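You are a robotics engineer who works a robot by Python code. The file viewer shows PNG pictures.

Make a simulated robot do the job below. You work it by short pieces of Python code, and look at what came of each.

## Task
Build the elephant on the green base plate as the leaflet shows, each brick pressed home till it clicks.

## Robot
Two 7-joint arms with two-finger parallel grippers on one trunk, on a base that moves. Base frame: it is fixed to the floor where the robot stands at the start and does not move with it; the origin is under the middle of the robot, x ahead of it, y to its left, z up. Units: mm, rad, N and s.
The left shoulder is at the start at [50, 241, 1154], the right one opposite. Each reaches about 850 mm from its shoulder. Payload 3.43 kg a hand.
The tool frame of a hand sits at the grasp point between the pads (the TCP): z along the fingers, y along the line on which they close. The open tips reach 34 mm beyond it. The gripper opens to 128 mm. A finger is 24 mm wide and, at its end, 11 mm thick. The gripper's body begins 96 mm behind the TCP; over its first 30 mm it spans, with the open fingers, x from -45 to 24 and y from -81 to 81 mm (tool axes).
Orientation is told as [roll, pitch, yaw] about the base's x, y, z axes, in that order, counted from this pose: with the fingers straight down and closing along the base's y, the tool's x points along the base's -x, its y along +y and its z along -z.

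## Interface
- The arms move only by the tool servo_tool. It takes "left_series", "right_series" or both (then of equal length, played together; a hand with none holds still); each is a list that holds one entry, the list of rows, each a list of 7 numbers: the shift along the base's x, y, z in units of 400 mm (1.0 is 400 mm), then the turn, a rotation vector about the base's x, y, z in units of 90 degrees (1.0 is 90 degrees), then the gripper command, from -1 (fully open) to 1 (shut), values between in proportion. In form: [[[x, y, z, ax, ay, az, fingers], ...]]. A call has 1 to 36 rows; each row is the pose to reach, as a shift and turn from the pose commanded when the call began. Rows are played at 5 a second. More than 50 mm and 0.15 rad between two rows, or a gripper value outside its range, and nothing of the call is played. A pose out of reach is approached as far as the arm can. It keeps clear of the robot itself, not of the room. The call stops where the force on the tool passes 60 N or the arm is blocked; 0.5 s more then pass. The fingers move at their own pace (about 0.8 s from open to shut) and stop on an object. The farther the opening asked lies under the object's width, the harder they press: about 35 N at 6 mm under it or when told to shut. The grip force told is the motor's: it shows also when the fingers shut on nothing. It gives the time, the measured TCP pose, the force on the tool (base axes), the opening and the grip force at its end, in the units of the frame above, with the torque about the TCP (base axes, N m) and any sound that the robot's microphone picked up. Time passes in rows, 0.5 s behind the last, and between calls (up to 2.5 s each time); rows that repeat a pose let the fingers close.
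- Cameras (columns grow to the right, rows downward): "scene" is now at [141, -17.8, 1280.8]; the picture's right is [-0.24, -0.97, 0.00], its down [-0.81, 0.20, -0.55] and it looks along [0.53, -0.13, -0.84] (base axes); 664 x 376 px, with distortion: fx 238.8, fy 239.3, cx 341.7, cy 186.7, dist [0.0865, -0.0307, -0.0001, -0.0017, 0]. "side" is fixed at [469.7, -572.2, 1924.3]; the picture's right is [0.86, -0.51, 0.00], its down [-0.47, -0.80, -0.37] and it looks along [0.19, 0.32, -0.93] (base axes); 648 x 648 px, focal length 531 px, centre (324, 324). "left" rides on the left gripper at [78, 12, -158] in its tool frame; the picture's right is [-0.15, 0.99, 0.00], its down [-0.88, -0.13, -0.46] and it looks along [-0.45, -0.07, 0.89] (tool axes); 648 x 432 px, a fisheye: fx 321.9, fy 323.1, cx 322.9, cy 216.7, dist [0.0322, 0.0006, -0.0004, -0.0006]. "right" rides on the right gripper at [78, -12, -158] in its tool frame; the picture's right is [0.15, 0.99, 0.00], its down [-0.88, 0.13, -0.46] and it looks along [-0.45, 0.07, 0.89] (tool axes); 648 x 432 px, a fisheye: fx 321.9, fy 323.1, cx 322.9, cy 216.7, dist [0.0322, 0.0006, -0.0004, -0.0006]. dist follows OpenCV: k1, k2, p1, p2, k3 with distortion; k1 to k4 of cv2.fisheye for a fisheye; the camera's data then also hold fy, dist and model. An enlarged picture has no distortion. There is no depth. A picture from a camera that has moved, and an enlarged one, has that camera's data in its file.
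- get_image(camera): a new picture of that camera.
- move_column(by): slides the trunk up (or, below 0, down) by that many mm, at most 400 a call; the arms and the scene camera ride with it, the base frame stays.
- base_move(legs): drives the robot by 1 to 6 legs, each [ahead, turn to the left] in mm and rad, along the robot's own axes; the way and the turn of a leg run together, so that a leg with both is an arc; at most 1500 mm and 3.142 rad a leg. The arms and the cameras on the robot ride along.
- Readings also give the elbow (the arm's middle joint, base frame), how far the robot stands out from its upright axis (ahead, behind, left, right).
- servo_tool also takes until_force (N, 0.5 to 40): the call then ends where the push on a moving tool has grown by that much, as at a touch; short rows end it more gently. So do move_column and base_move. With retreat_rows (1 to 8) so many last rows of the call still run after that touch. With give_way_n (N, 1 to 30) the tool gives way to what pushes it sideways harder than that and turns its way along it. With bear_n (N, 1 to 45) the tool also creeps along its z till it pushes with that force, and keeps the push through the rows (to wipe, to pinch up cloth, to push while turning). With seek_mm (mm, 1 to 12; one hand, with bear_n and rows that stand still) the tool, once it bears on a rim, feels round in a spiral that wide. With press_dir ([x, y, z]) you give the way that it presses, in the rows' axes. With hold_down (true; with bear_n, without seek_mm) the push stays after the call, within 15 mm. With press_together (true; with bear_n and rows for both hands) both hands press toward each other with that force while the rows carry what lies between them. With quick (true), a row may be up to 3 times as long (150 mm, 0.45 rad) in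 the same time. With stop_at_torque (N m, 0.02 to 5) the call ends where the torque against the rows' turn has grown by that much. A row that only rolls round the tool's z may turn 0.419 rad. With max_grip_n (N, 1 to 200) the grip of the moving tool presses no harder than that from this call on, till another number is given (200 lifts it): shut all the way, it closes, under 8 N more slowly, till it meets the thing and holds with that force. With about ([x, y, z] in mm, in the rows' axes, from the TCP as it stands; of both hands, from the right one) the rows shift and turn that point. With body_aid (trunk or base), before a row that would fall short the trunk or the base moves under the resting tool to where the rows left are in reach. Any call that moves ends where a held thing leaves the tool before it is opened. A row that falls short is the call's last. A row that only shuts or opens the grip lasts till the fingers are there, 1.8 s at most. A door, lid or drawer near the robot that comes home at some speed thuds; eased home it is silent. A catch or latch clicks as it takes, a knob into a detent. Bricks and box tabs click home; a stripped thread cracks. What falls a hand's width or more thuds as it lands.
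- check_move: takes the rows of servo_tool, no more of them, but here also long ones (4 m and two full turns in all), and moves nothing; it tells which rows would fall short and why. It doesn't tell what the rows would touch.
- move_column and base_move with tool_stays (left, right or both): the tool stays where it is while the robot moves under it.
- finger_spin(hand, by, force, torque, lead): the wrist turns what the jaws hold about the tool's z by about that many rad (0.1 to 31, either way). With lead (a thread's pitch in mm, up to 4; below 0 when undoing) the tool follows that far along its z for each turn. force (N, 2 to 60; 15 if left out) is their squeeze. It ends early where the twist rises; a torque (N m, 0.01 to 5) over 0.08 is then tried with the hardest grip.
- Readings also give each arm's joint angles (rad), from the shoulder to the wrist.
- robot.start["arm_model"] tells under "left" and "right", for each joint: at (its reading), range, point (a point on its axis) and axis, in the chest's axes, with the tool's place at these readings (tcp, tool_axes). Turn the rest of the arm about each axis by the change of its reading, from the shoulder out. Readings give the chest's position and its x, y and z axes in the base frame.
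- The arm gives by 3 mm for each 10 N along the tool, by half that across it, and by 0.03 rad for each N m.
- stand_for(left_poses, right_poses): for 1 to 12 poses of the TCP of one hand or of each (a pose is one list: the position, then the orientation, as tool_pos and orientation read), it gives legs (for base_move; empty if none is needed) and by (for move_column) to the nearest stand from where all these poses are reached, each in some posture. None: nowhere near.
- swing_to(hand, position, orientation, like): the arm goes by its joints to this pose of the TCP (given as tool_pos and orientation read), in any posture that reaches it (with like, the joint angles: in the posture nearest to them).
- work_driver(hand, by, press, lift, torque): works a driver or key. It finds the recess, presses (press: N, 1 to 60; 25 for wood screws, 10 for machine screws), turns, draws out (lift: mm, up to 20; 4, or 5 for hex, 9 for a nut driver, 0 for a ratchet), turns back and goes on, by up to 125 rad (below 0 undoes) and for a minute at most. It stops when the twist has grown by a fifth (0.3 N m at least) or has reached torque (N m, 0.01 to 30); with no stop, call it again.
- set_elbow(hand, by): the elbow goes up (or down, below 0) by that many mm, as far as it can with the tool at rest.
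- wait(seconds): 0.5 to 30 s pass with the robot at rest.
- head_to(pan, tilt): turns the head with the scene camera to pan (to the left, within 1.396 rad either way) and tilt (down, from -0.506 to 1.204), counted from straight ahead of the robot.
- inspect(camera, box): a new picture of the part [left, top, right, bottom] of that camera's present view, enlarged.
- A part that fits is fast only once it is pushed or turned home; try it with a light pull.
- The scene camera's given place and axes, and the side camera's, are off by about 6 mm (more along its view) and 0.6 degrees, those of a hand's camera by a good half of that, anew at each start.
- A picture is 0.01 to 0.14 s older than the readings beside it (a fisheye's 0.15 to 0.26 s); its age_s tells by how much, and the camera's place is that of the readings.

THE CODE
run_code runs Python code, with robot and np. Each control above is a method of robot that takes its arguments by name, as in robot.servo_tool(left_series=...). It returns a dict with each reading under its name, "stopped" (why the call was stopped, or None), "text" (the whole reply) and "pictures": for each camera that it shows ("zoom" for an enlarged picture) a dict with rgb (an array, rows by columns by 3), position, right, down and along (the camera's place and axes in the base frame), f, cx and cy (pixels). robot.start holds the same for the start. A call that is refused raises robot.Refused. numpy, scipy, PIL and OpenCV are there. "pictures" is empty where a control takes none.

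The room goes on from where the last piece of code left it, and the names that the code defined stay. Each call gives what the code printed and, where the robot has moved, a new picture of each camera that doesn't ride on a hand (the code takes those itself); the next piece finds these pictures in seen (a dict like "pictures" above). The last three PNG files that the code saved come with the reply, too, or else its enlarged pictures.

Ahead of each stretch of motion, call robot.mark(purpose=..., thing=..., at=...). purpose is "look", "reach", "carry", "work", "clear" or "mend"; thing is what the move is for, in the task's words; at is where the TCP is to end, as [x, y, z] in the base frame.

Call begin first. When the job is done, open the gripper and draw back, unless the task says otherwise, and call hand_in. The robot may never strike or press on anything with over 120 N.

Request:
begin()

```text
The code runs in /workdir/runs/start0.
time_s: 0.0
left_tool_pos: [435.2, 71.0, 1044.1]
left_orientation: [0.0, 0.001, 0.002]
left_ft_force: [1.0, 0.8, 0.0]
left_torque: [0.02, 0.0, -0.01]
left_gripper_width: 127.9
left_grasp_force: 0.0
left_joint angles: [1.929, 0.421, -1.618, 1.67, -1.237, 1.637, -1.888]
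left_elbow: [322.6, 349.8, 1255.1]
right_tool_pos: [260.4, -159.2, 1102.5]
right_orientation: [0.0, 0.0, 0.0]
right_ft_force: [-0.4, -0.9, 0.4]
right_torque: [-0.01, 0.01, 0.01]
right_gripper_width: 127.8
right_grasp_force: 0.1
right_joint angles: [-0.321, 2.435, 0.997, 2.279, -0.66, 1.361, -1.953]
right_elbow: [135.5, -430.4, 1385.1]
trunk travel left (down, up): [-325.0, 76.0]
robot x, y, heading: [1.3, -2.1, 0.001]
stands out: [480.0, 280.0, 407.0, 500.0]
chest position: [-1.2, -0.4, 1155.2]
chest axes: [[1.0, 0.0, 0.0], [0.0, 1.0, 0.0], [0.0, 0.0, 1.0]]
head pan, tilt: [-0.246, 0.995]
at 0 s; pictures: scene, side
```

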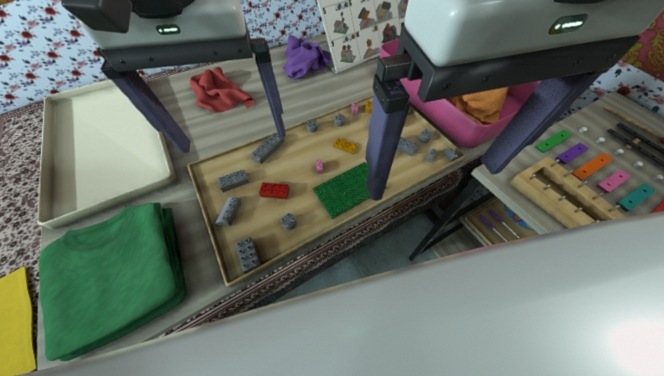

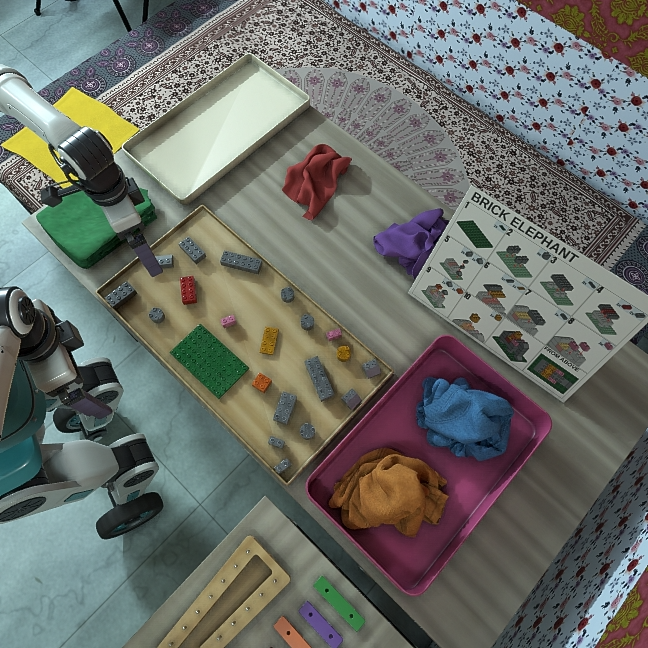

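```python
from PIL import Image
def sv(p,name):
    Image.fromarray(np.asarray(p['rgb']).astype(np.uint8)).save(name)
r=robot.inspect(camera='side', box=[400,175,648,423])
z=r['pictures']['zoom']; print({k:(v if k!='rgb' else v.shape) for k,v in z.items()})
sv(z,'leaf.png')
r=robot.inspect(camera='side', box=[90,190,400,500])
z=r['pictures']['zoom']; sv(z,'tray.png')
print(r['text'])
print(robot.start.keys())
print(robot.start['arm_model'])
```

```text
{'position': array([ 469.7, -572.2, 1924.3]), 'right': array([ 0.8608, -0.509 ,  0.    ]), 'down': array([-0.4721, -0.7984, -0.3738]), 'along': array([ 0.1902,  0.3217, -0.9275]), 'f': 1387.4, 'cx': -198.6, 'cy': 389.3, 'age_s': 0.021, 'rgb': (648, 648, 3)}
2.09 times; it has an f, cx and cy of its own
dict_keys(['stopped', 'text', 'time_s', 'left_tool_pos', 'left_orientation', 'left_ft_force', 'left_torque', 'left_gripper_width', 'left_grasp_force', 'left_joint angles', 'left_elbow', 'right_tool_pos', 'right_orientation', 'right_ft_force', 'right_torque', 'right_gripper_width', 'right_grasp_force', 'right_joint angles', 'right_elbow', 'trunk travel left (down, up)', 'robot x, y, heading', 'stands out', 'chest position', 'chest axes', 'head pan, tilt', 'pictures', 'arm_model'])
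{'left': {'at': [1.92807, 0.42132, -1.61844, 1.66958, -1.23674, 1.63642, -1.88845], 'range': [[-1.15192, 2.96706], [-0.40143, 2.56563], [-2.56563, 2.56563], [0.03491, 2.51327], [-2.86234, 2.86234], [-2.00713, 2.00713], [-3.00197, 3.00197]], 'point': [[50.0, 176.8, 0.0], [50.0, 241.2, 0.0], [129.5, 279.2, 29.7], [323.0, 349.7, 100.9], [370.9, 265.1, 113.8], [434.8, 71.8, 127.3], [434.8, 71.8, 72.3]], 'axis': [[0.0, -1.0, 0.0], [-0.3498, 0.0, 0.9368], [-0.8549, -0.409, -0.3192], [0.3311, 0.0435, -0.9426], [-0.3131, 0.9474, -0.0662], [0.9495, 0.3138, 0.0002], [-0.0004, 0.0005, 1.0]], 'slides': [False, False, False, False, False, False, False], 'tcp': [434.8, 71.7, -108.7], 'tool_axes': [[-1.0, -0.0015, -0.0004], [-0.0015, 1.0, -0.0005], [0.0004, -0.0005, -1.0]]}, 'right': {'at': [-0.32097, 2.43543, 0.99693, 2.27992, -0.65904, 1.36136, -1.95355], 'range': [[-1.15192, 2.96706], [-0.40143, 2.56563], [-2.56563, 2.56563], [0.03491, 2.51327], [-2.86234, 2.86234], [-2.00713, 2.00713], [-3.00197, 3.00197]], 'point': [[50.0, -176.7, 0.0], [50.0, -241.1, 0.0], [72.3, -301.5, 67.1], [138.2, -429.5, 230.7], [185.8, -343.9, 226.3], [260.3, -158.8, 183.9], [260.3, -158.8, 128.9]], 'axis': [[0.0, -1.0, 0.0], [-0.9489, 0.0, 0.3155], [0.2401, -0.6489, 0.722], [-0.6858, 0.413, 0.5993], [0.3651, 0.9075, -0.2077], [-0.9277, 0.3733, 0.0004], [-0.0002, 0.0004, -1.0]], 'slides': [False, False, False, False, False, False, False], 'tcp': [260.2, -158.7, -52.1], 'tool_axes': [[-1.0, -0.0003, 0.0002], [-0.0003, 1.0, 0.0004], [-0.0002, 0.0004, -1.0]]}}
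at 0 s; pictures: leaf.png, tray.png
```

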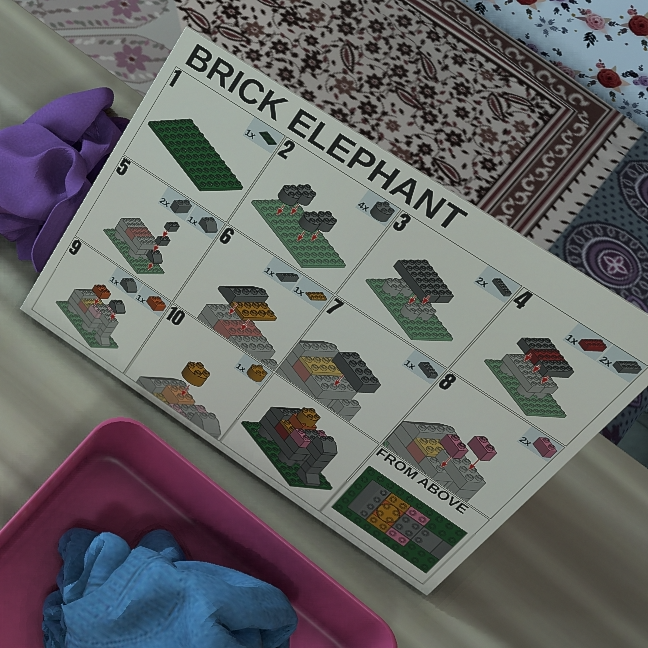

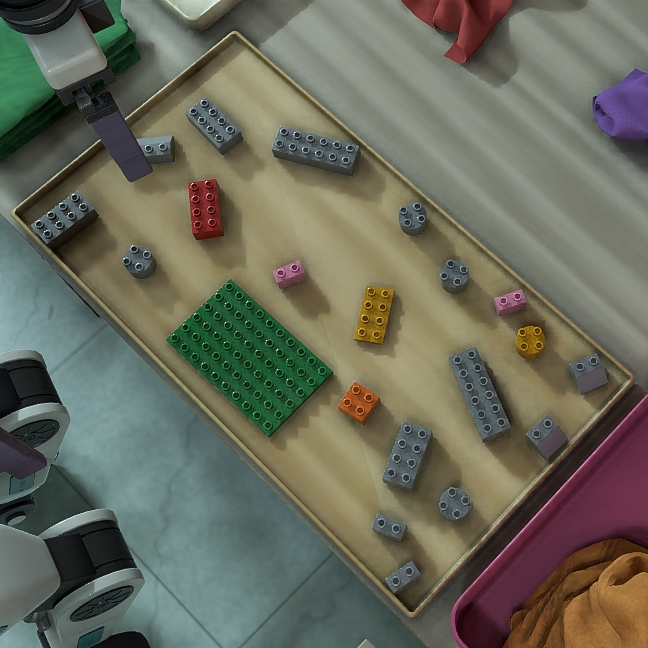

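```python
import cv2
def P(cam):
    R=np.array([cam['right'],cam['down'],cam['along']],float)
    K=np.array([[cam['f'],0,cam['cx']],[0,cam.get('fy',cam['f']),cam['cy']],[0,0,1]],float)
    return K,R,np.array(cam['position'],float)
tiles=[]
for y in range(170,400,90):
    for x in [400,490,540]:
        r=robot.inspect(camera='side', box=[x,y,x+108,y+108])
        tiles.append(r['pictures']['zoom'])
print(tiles[0]['f'],tiles[0]['cx'],tiles[0]['cy'],tiles[0]['rgb'].shape)
# mosaic in 6x side picture coordinates
S=6
mos=np.zeros((648*S,648*S,3),np.uint8)
for t in tiles:
    ox=int(round(324*S-t['cx'])); oy=int(round(324*S-t['cy']))
    h,w=t['rgb'].shape[:2]
    mos[oy:oy+h,ox:ox+w]=t['rgb'][:, :min(w,648*S-ox)]
# leaflet corners in first zoom
s=1387.4/531
def z2m(p): return [(400+p[0]/s)*S,(175+p[1]/s)*S]
# inner corners
src=np.float32([z2m(p) for p in [(187,27),(700,345),(428,595),(21,309)]])
dst=np.float32([[0,0],[2000,0],[2000,1400],[0,1400]])
H=cv2.getPerspectiveTransform(src,dst)
rect=cv2.warpPerspective(mos,H,(2000,1400),flags=cv2.INTER_CUBIC)
Image.fromarray(rect).save('rect.png')
```

```text
3185.8 -456.0 924.0 (648, 648, 3)
at 0 s; pictures: rect.png
```

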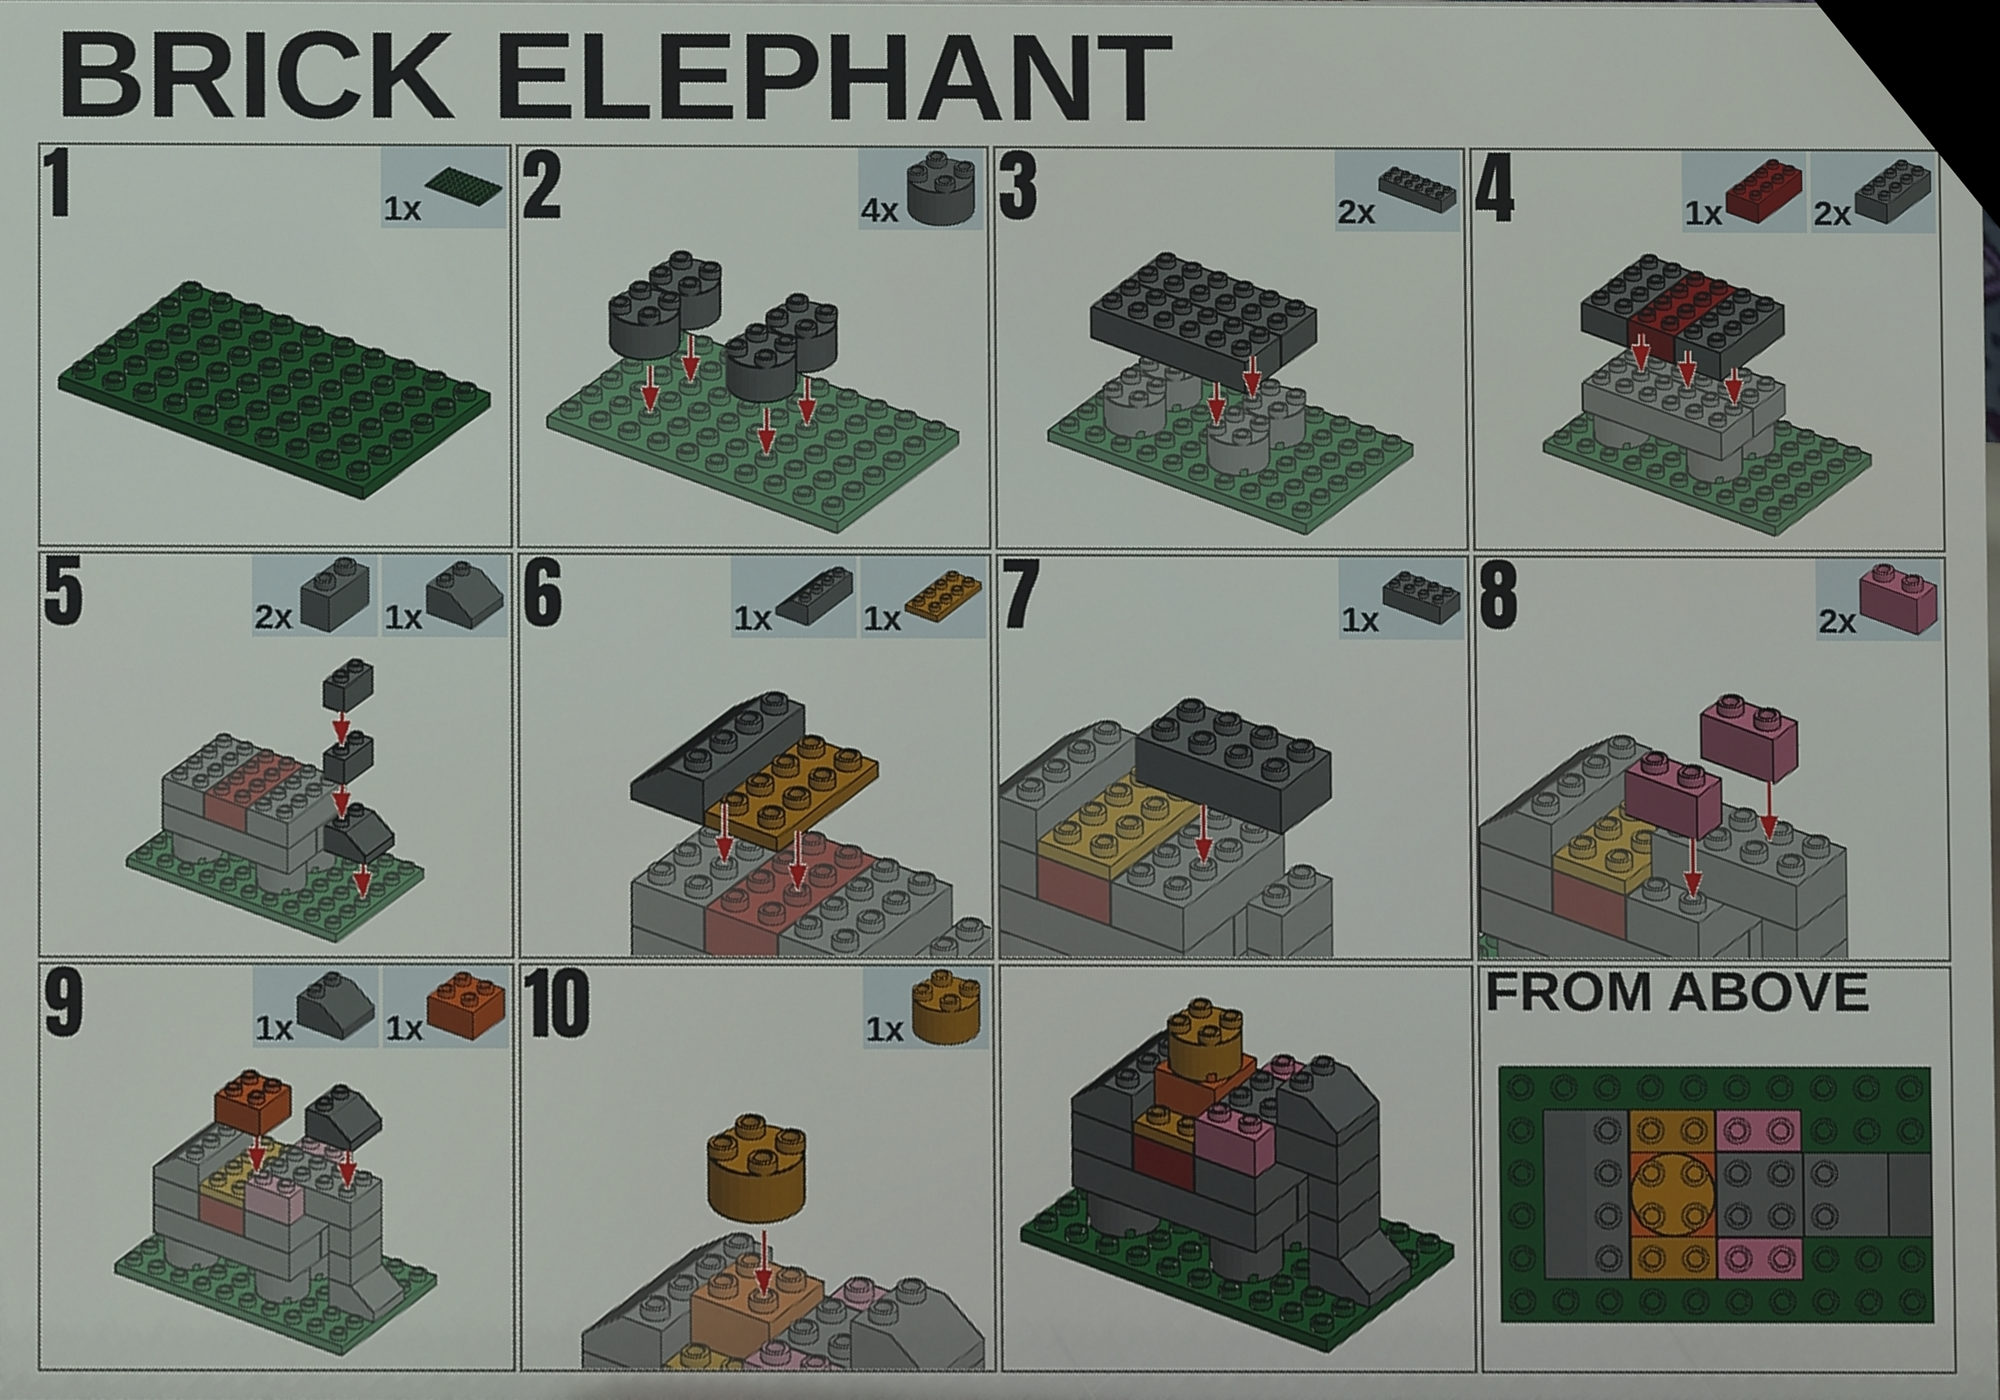

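```python
Image.fromarray(cv2.resize(rect[140:960,500:1500],None,fx=1.6,fy=1.6,interpolation=cv2.INTER_CUBIC)).save('a.png')
Image.fromarray(cv2.resize(rect[550:1380,30:520],None,fx=1.8,fy=1.8,interpolation=cv2.INTER_CUBIC)).save('b.png')
def mosaic(x0,y0,x1,y1,camera='side'):
    m=np.zeros((648*S,648*S,3),np.uint8)
    ys=list(range(y0,y1-108,104))+[y1-108]; xs=list(range(x0,x1-108,104))+[x1-108]
    for y in ys:
        for x in xs:
            t=robot.inspect(camera='side', box=[x,y,x+108,y+108])['pictures']['zoom']
            ox=int(round(324*S-t['cx'])); oy=int(round(324*S-t['cy']))
            m[oy:oy+648,ox:ox+648]=t['rgb']
    return m,t
mt,t=mosaic(90,195,400,495)
sidecam=dict(position=t['position'],right=t['right'],down=t['down'],along=t['along'],f=t['f'],cx=324*S,cy=324*S)
Image.fromarray(mt[195*S:495*S,90*S:400*S]).save('c.png')
print(sidecam)
print({k:v for k,v in robot.start['pictures']['scene'].items() if k!='rgb'})
```

```text
{'position': array([ 469.7, -572.2, 1924.3]), 'right': array([ 0.8608, -0.509 ,  0.    ]), 'down': array([-0.4721, -0.7984, -0.3738]), 'along': array([ 0.1902,  0.3217, -0.9275]), 'f': 3185.8, 'cx': 1944, 'cy': 1944}
{'position': array([ 141. ,  -17.8, 1280.8]), 'right': array([-0.2433, -0.97  ,  0.    ]), 'down': array([-0.813 ,  0.2039, -0.5453]), 'along': array([ 0.5289, -0.1327, -0.8382]), 'f': 238.8, 'cx': 341.7, 'cy': 186.7, 'fy': 239.3, 'dist': array([ 0.0865, -0.0307, -0.0001, -0.0017,  0.    ]), 'model': 'radial', 'age_s': 0.044}
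at 0 s; pictures: a.png, b.png, c.png
```

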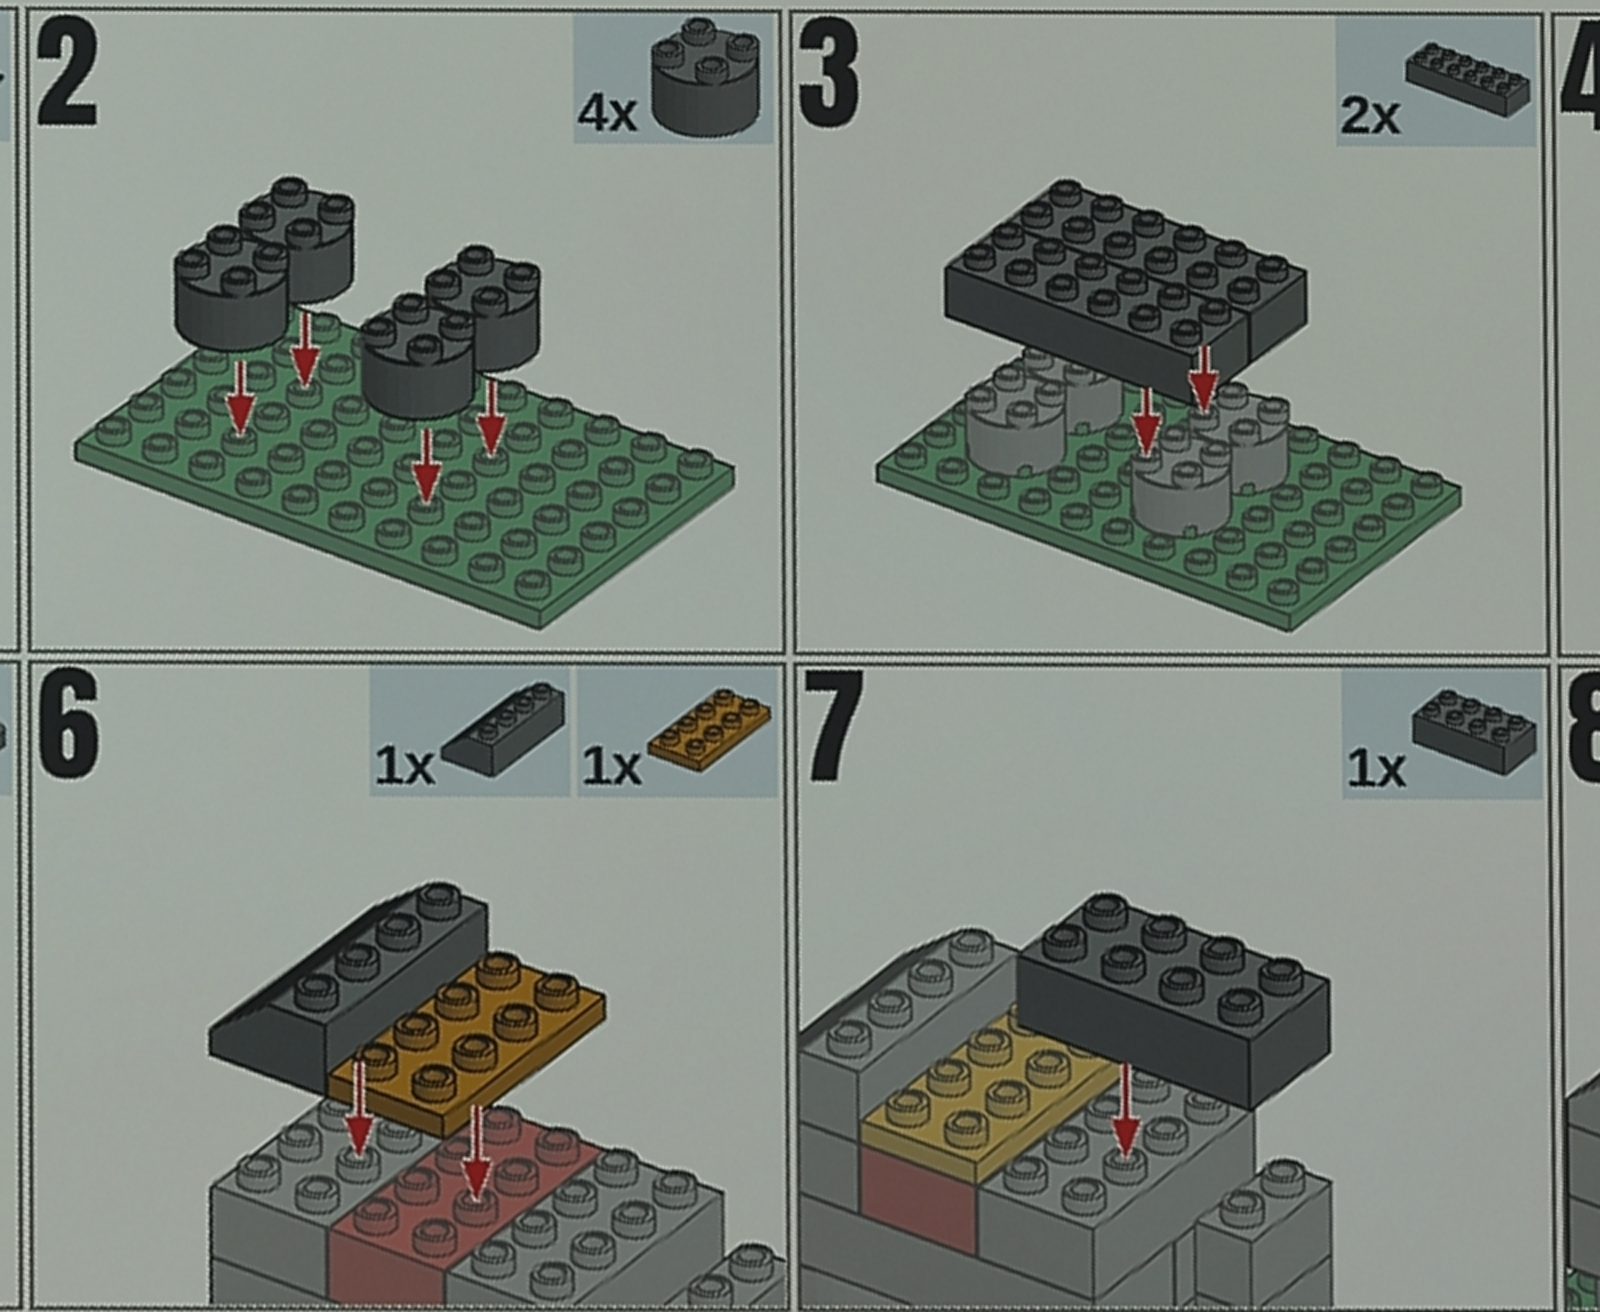

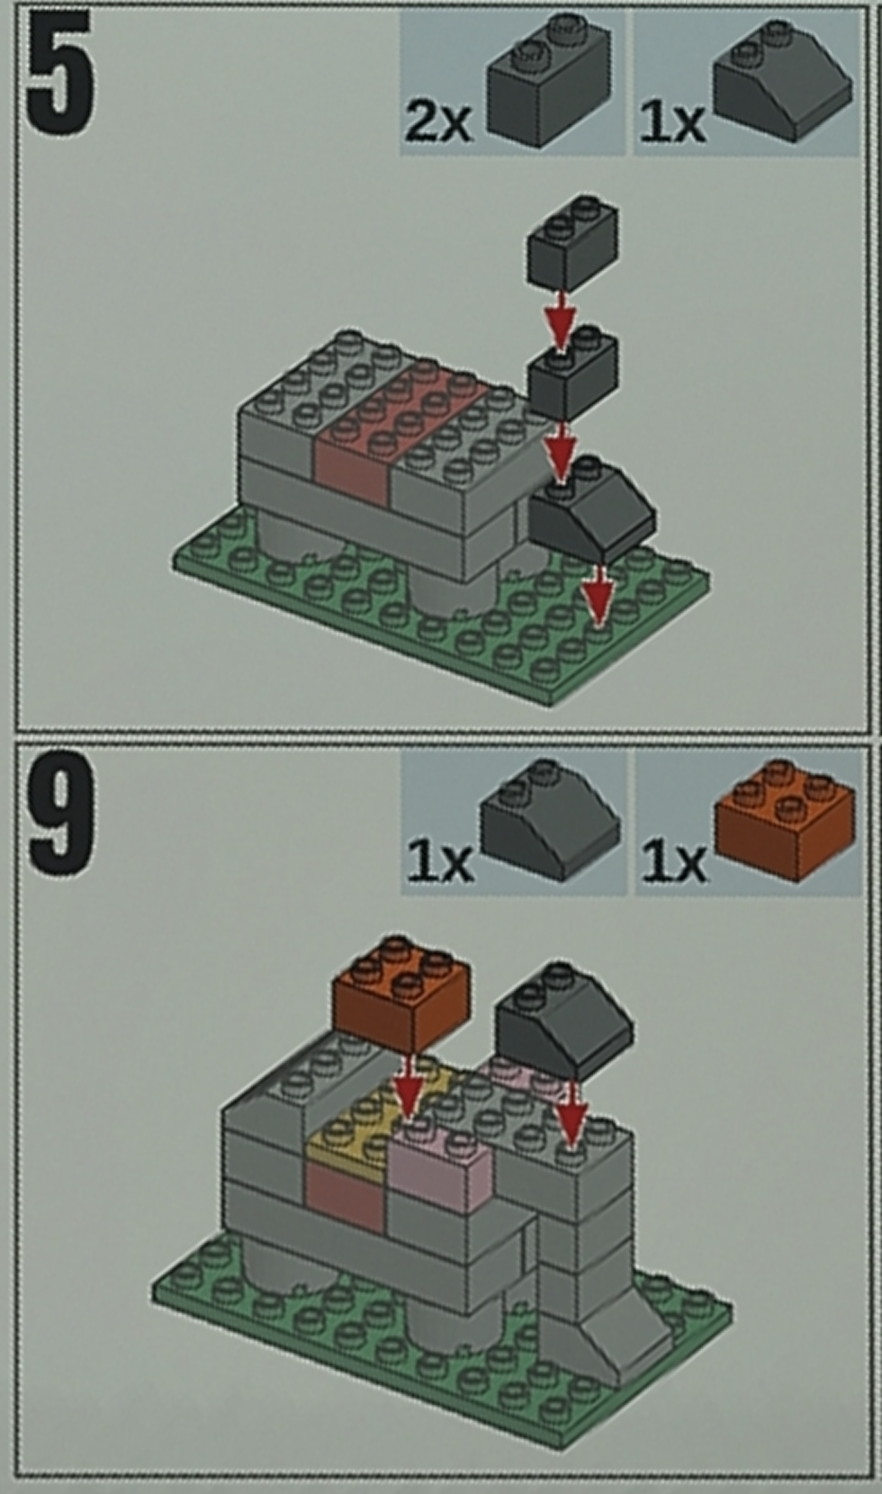

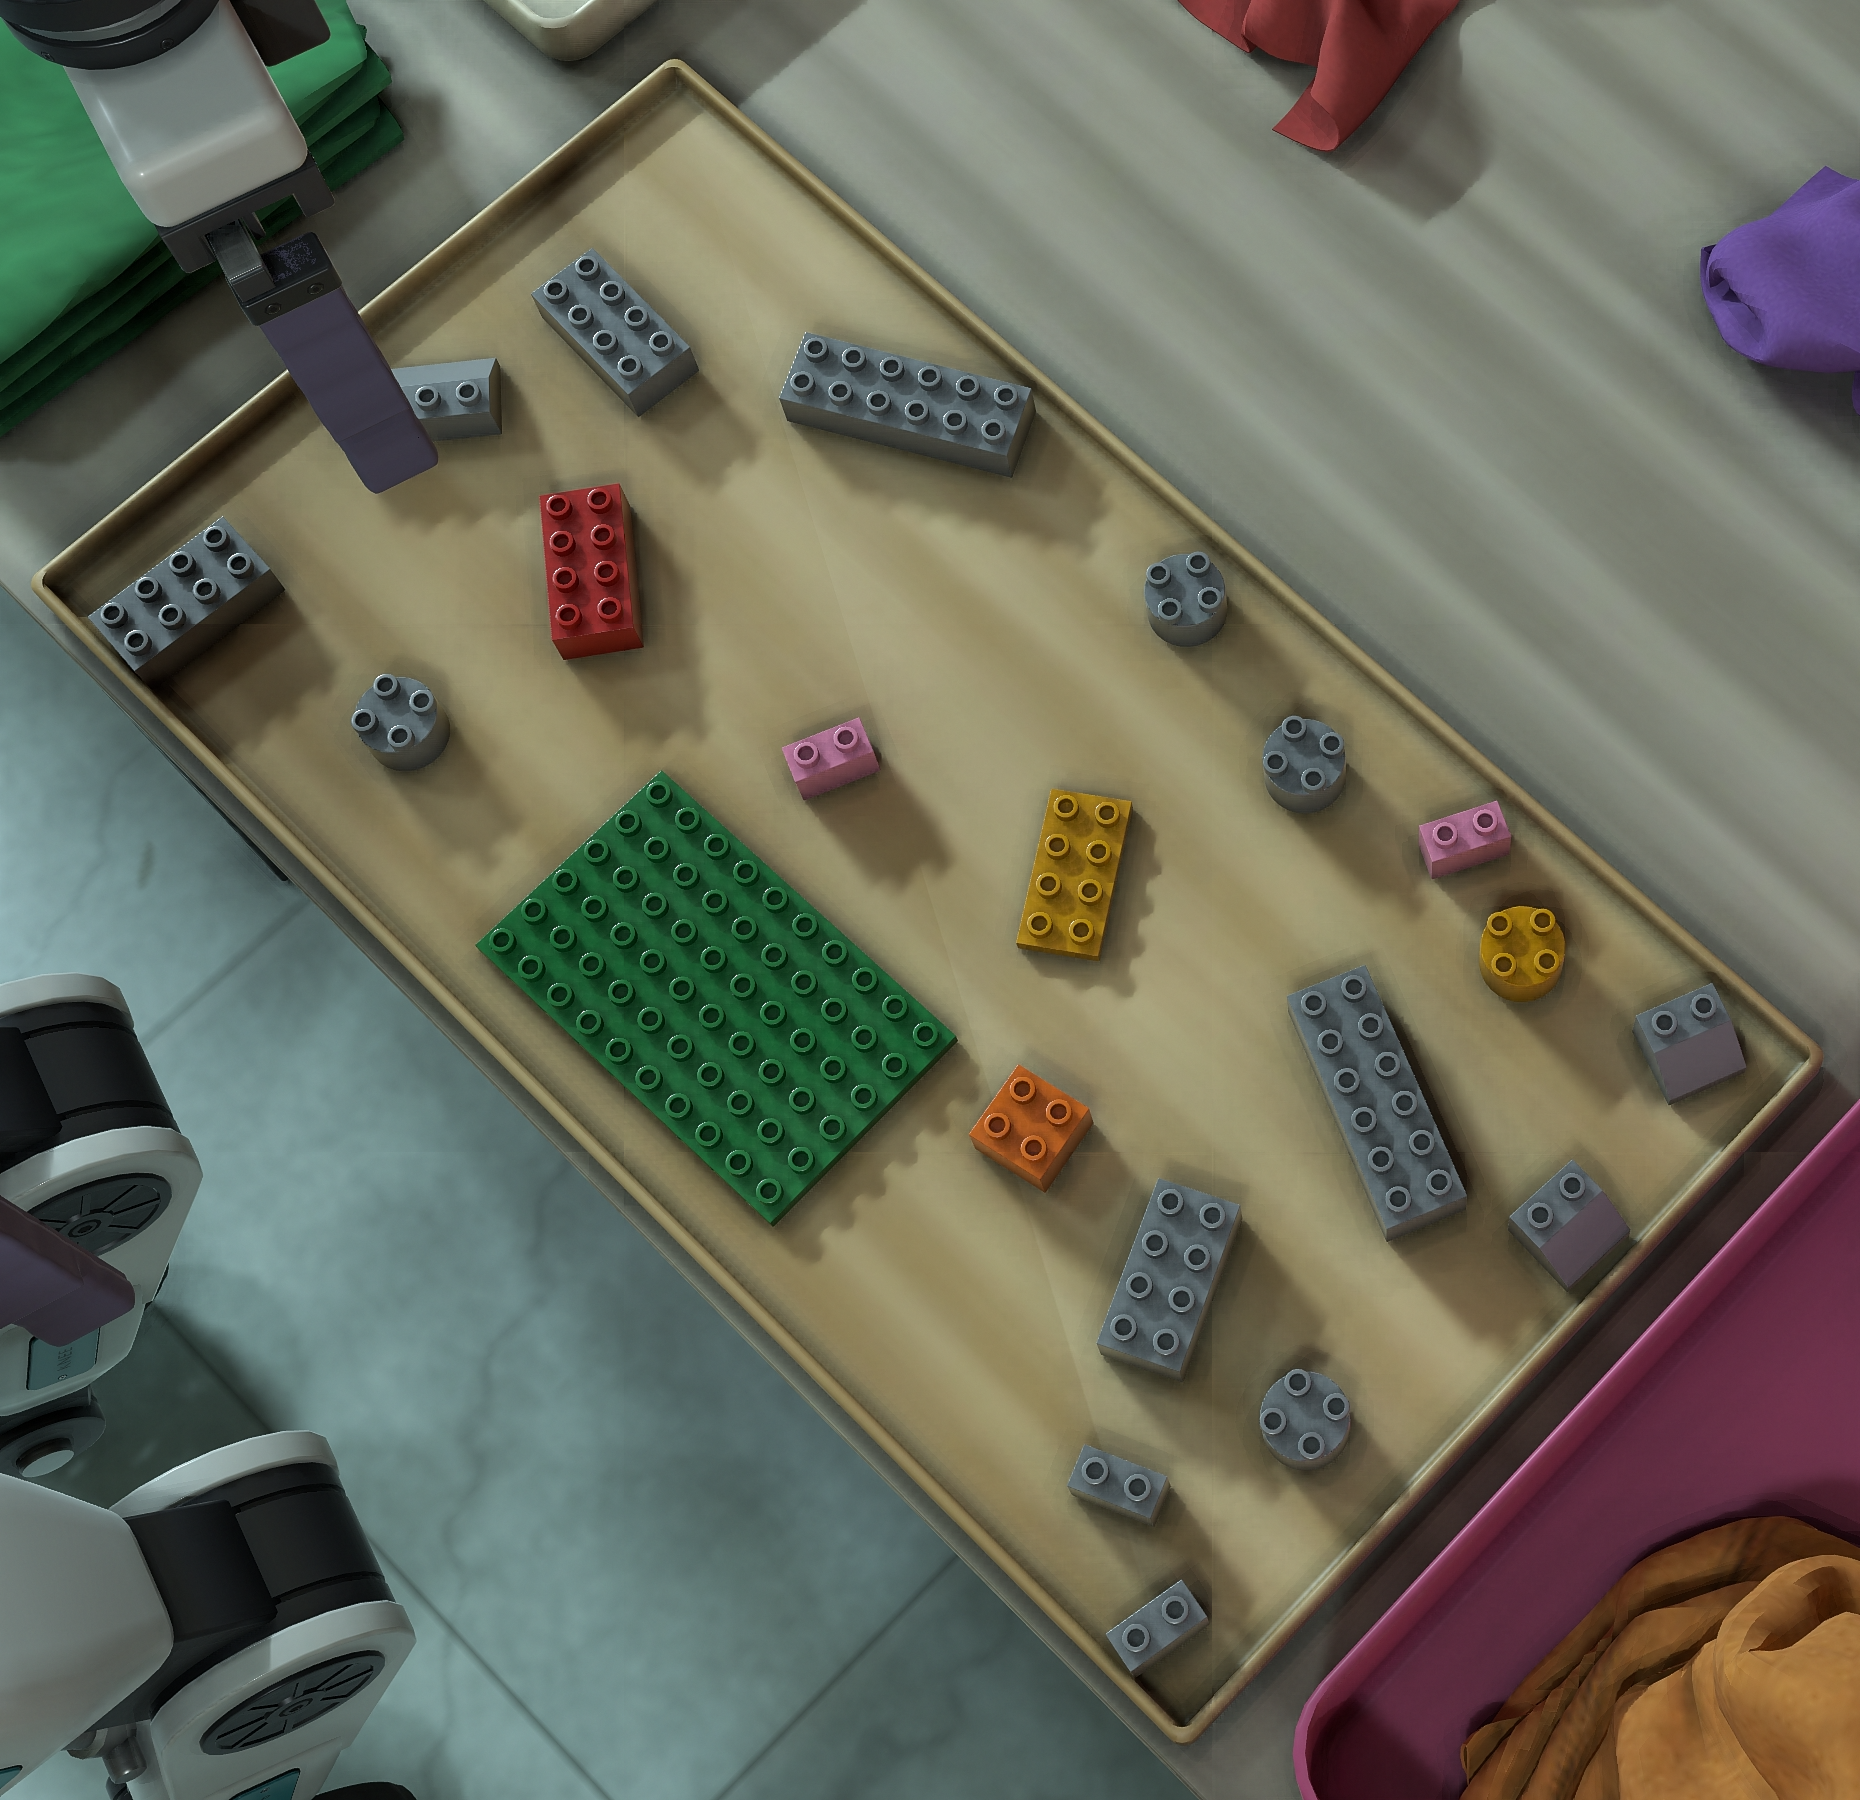

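```python
mt0=mt.copy()
L0=robot.get_image(camera='left')['pictures']['left']
R0=robot.get_image(camera='right')['pictures']['right']
print({k:v for k,v in L0.items() if k!='rgb'})
print({k:v for k,v in R0.items() if k!='rgb'})
sv(L0,'a.png'); sv(R0,'b.png')
Sc0=robot.inspect(camera='scene',box=[180,90,470,290])['pictures']['zoom']
print({k:(v if k!='rgb' else v.shape) for k,v in Sc0.items()})
sv(Sc0,'c.png')
```

```text
{'position': array([ 356.6,   83.9, 1203.4]), 'right': array([0.1476, 0.989 , 0.0015]), 'down': array([ 0.8804, -0.132 ,  0.4555]), 'along': array([ 0.4507, -0.066 , -0.8902]), 'f': 321.9, 'cx': 322.9, 'cy': 216.7, 'fy': 323.1, 'dist': array([ 0.0322,  0.0006, -0.0004, -0.0006]), 'model': 'fisheye', 'age_s': 0.176}
{'position': array([ 182.7, -169.7, 1260. ]), 'right': array([-0.1475,  0.9891,  0.0019]), 'down': array([0.8811, 0.1305, 0.4547]), 'along': array([ 0.4495,  0.0688, -0.8907]), 'f': 321.9, 'cx': 322.9, 'cy': 216.7, 'fy': 323.1, 'dist': array([ 0.0322,  0.0006, -0.0004, -0.0006]), 'model': 'fisheye', 'age_s': 0.189}
{'position': array([ 141. ,  -17.8, 1280.8]), 'right': array([-0.2433, -0.97  ,  0.    ]), 'down': array([-0.813 ,  0.2039, -0.5453]), 'along': array([ 0.5289, -0.1327, -0.8382]), 'f': 457.3, 'cx': 360.9, 'cy': 182.1, 'age_s': 0.044, 'rgb': (377, 664, 3)}
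at 0 s; pictures: a.png, b.png, c.png
```

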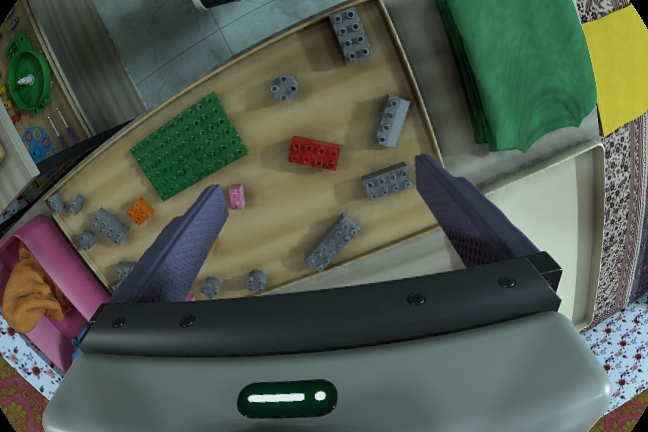

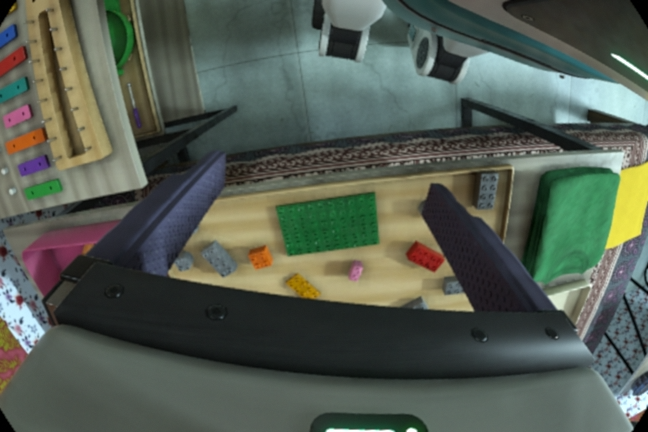

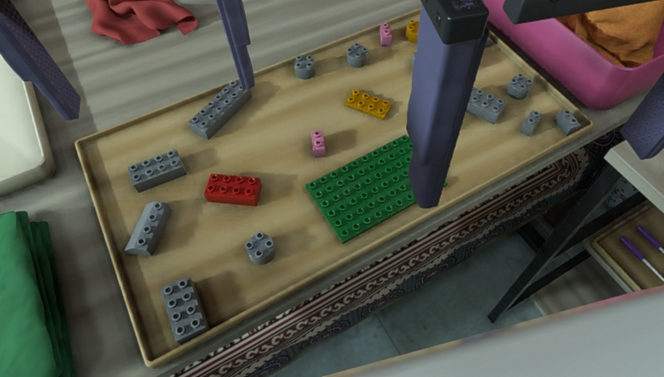

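```python
Lz=robot.inspect(camera='left',box=[110,60,290,220])['pictures']['zoom']
Lz2=robot.inspect(camera='left',box=[250,0,430,200])['pictures']['zoom']
Rz=robot.inspect(camera='right',box=[240,170,400,300])['pictures']['zoom']
for q in (Lz,Lz2,Rz): print({k:(v if k!='rgb' else v.shape) for k,v in q.items()})
def sv2(p,name,s=2):
    Image.fromarray(cv2.resize(np.asarray(p['rgb']),None,fx=s,fy=s,interpolation=cv2.INTER_CUBIC)).save(name)
sv2(Lz,'a.png');sv2(Lz2,'b.png');sv2(Rz,'c.png')
```

```text
{'position': array([ 356.6,   83.9, 1203.4]), 'right': array([0.1476, 0.989 , 0.0015]), 'down': array([ 0.8804, -0.132 ,  0.4555]), 'along': array([ 0.4507, -0.066 , -0.8902]), 'f': 883.3, 'cx': 738.2, 'cy': 589.5, 'age_s': 0.176, 'rgb': (648, 648, 3)}
{'position': array([ 356.6,   83.9, 1203.4]), 'right': array([0.1476, 0.989 , 0.0015]), 'down': array([ 0.8804, -0.132 ,  0.4555]), 'along': array([ 0.4507, -0.066 , -0.8902]), 'f': 853.7, 'cx': 266.3, 'cy': 692.1, 'age_s': 0.176, 'rgb': (648, 648, 3)}
{'position': array([ 182.7, -169.7, 1260. ]), 'right': array([-0.1475,  0.9891,  0.0019]), 'down': array([0.8811, 0.1305, 0.4547]), 'along': array([ 0.4495,  0.0688, -0.8907]), 'f': 1252.5, 'cx': 336.1, 'cy': 248.6, 'age_s': 0.189, 'rgb': (648, 648, 3)}
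at 0 s; pictures: a.png, b.png, c.png
```

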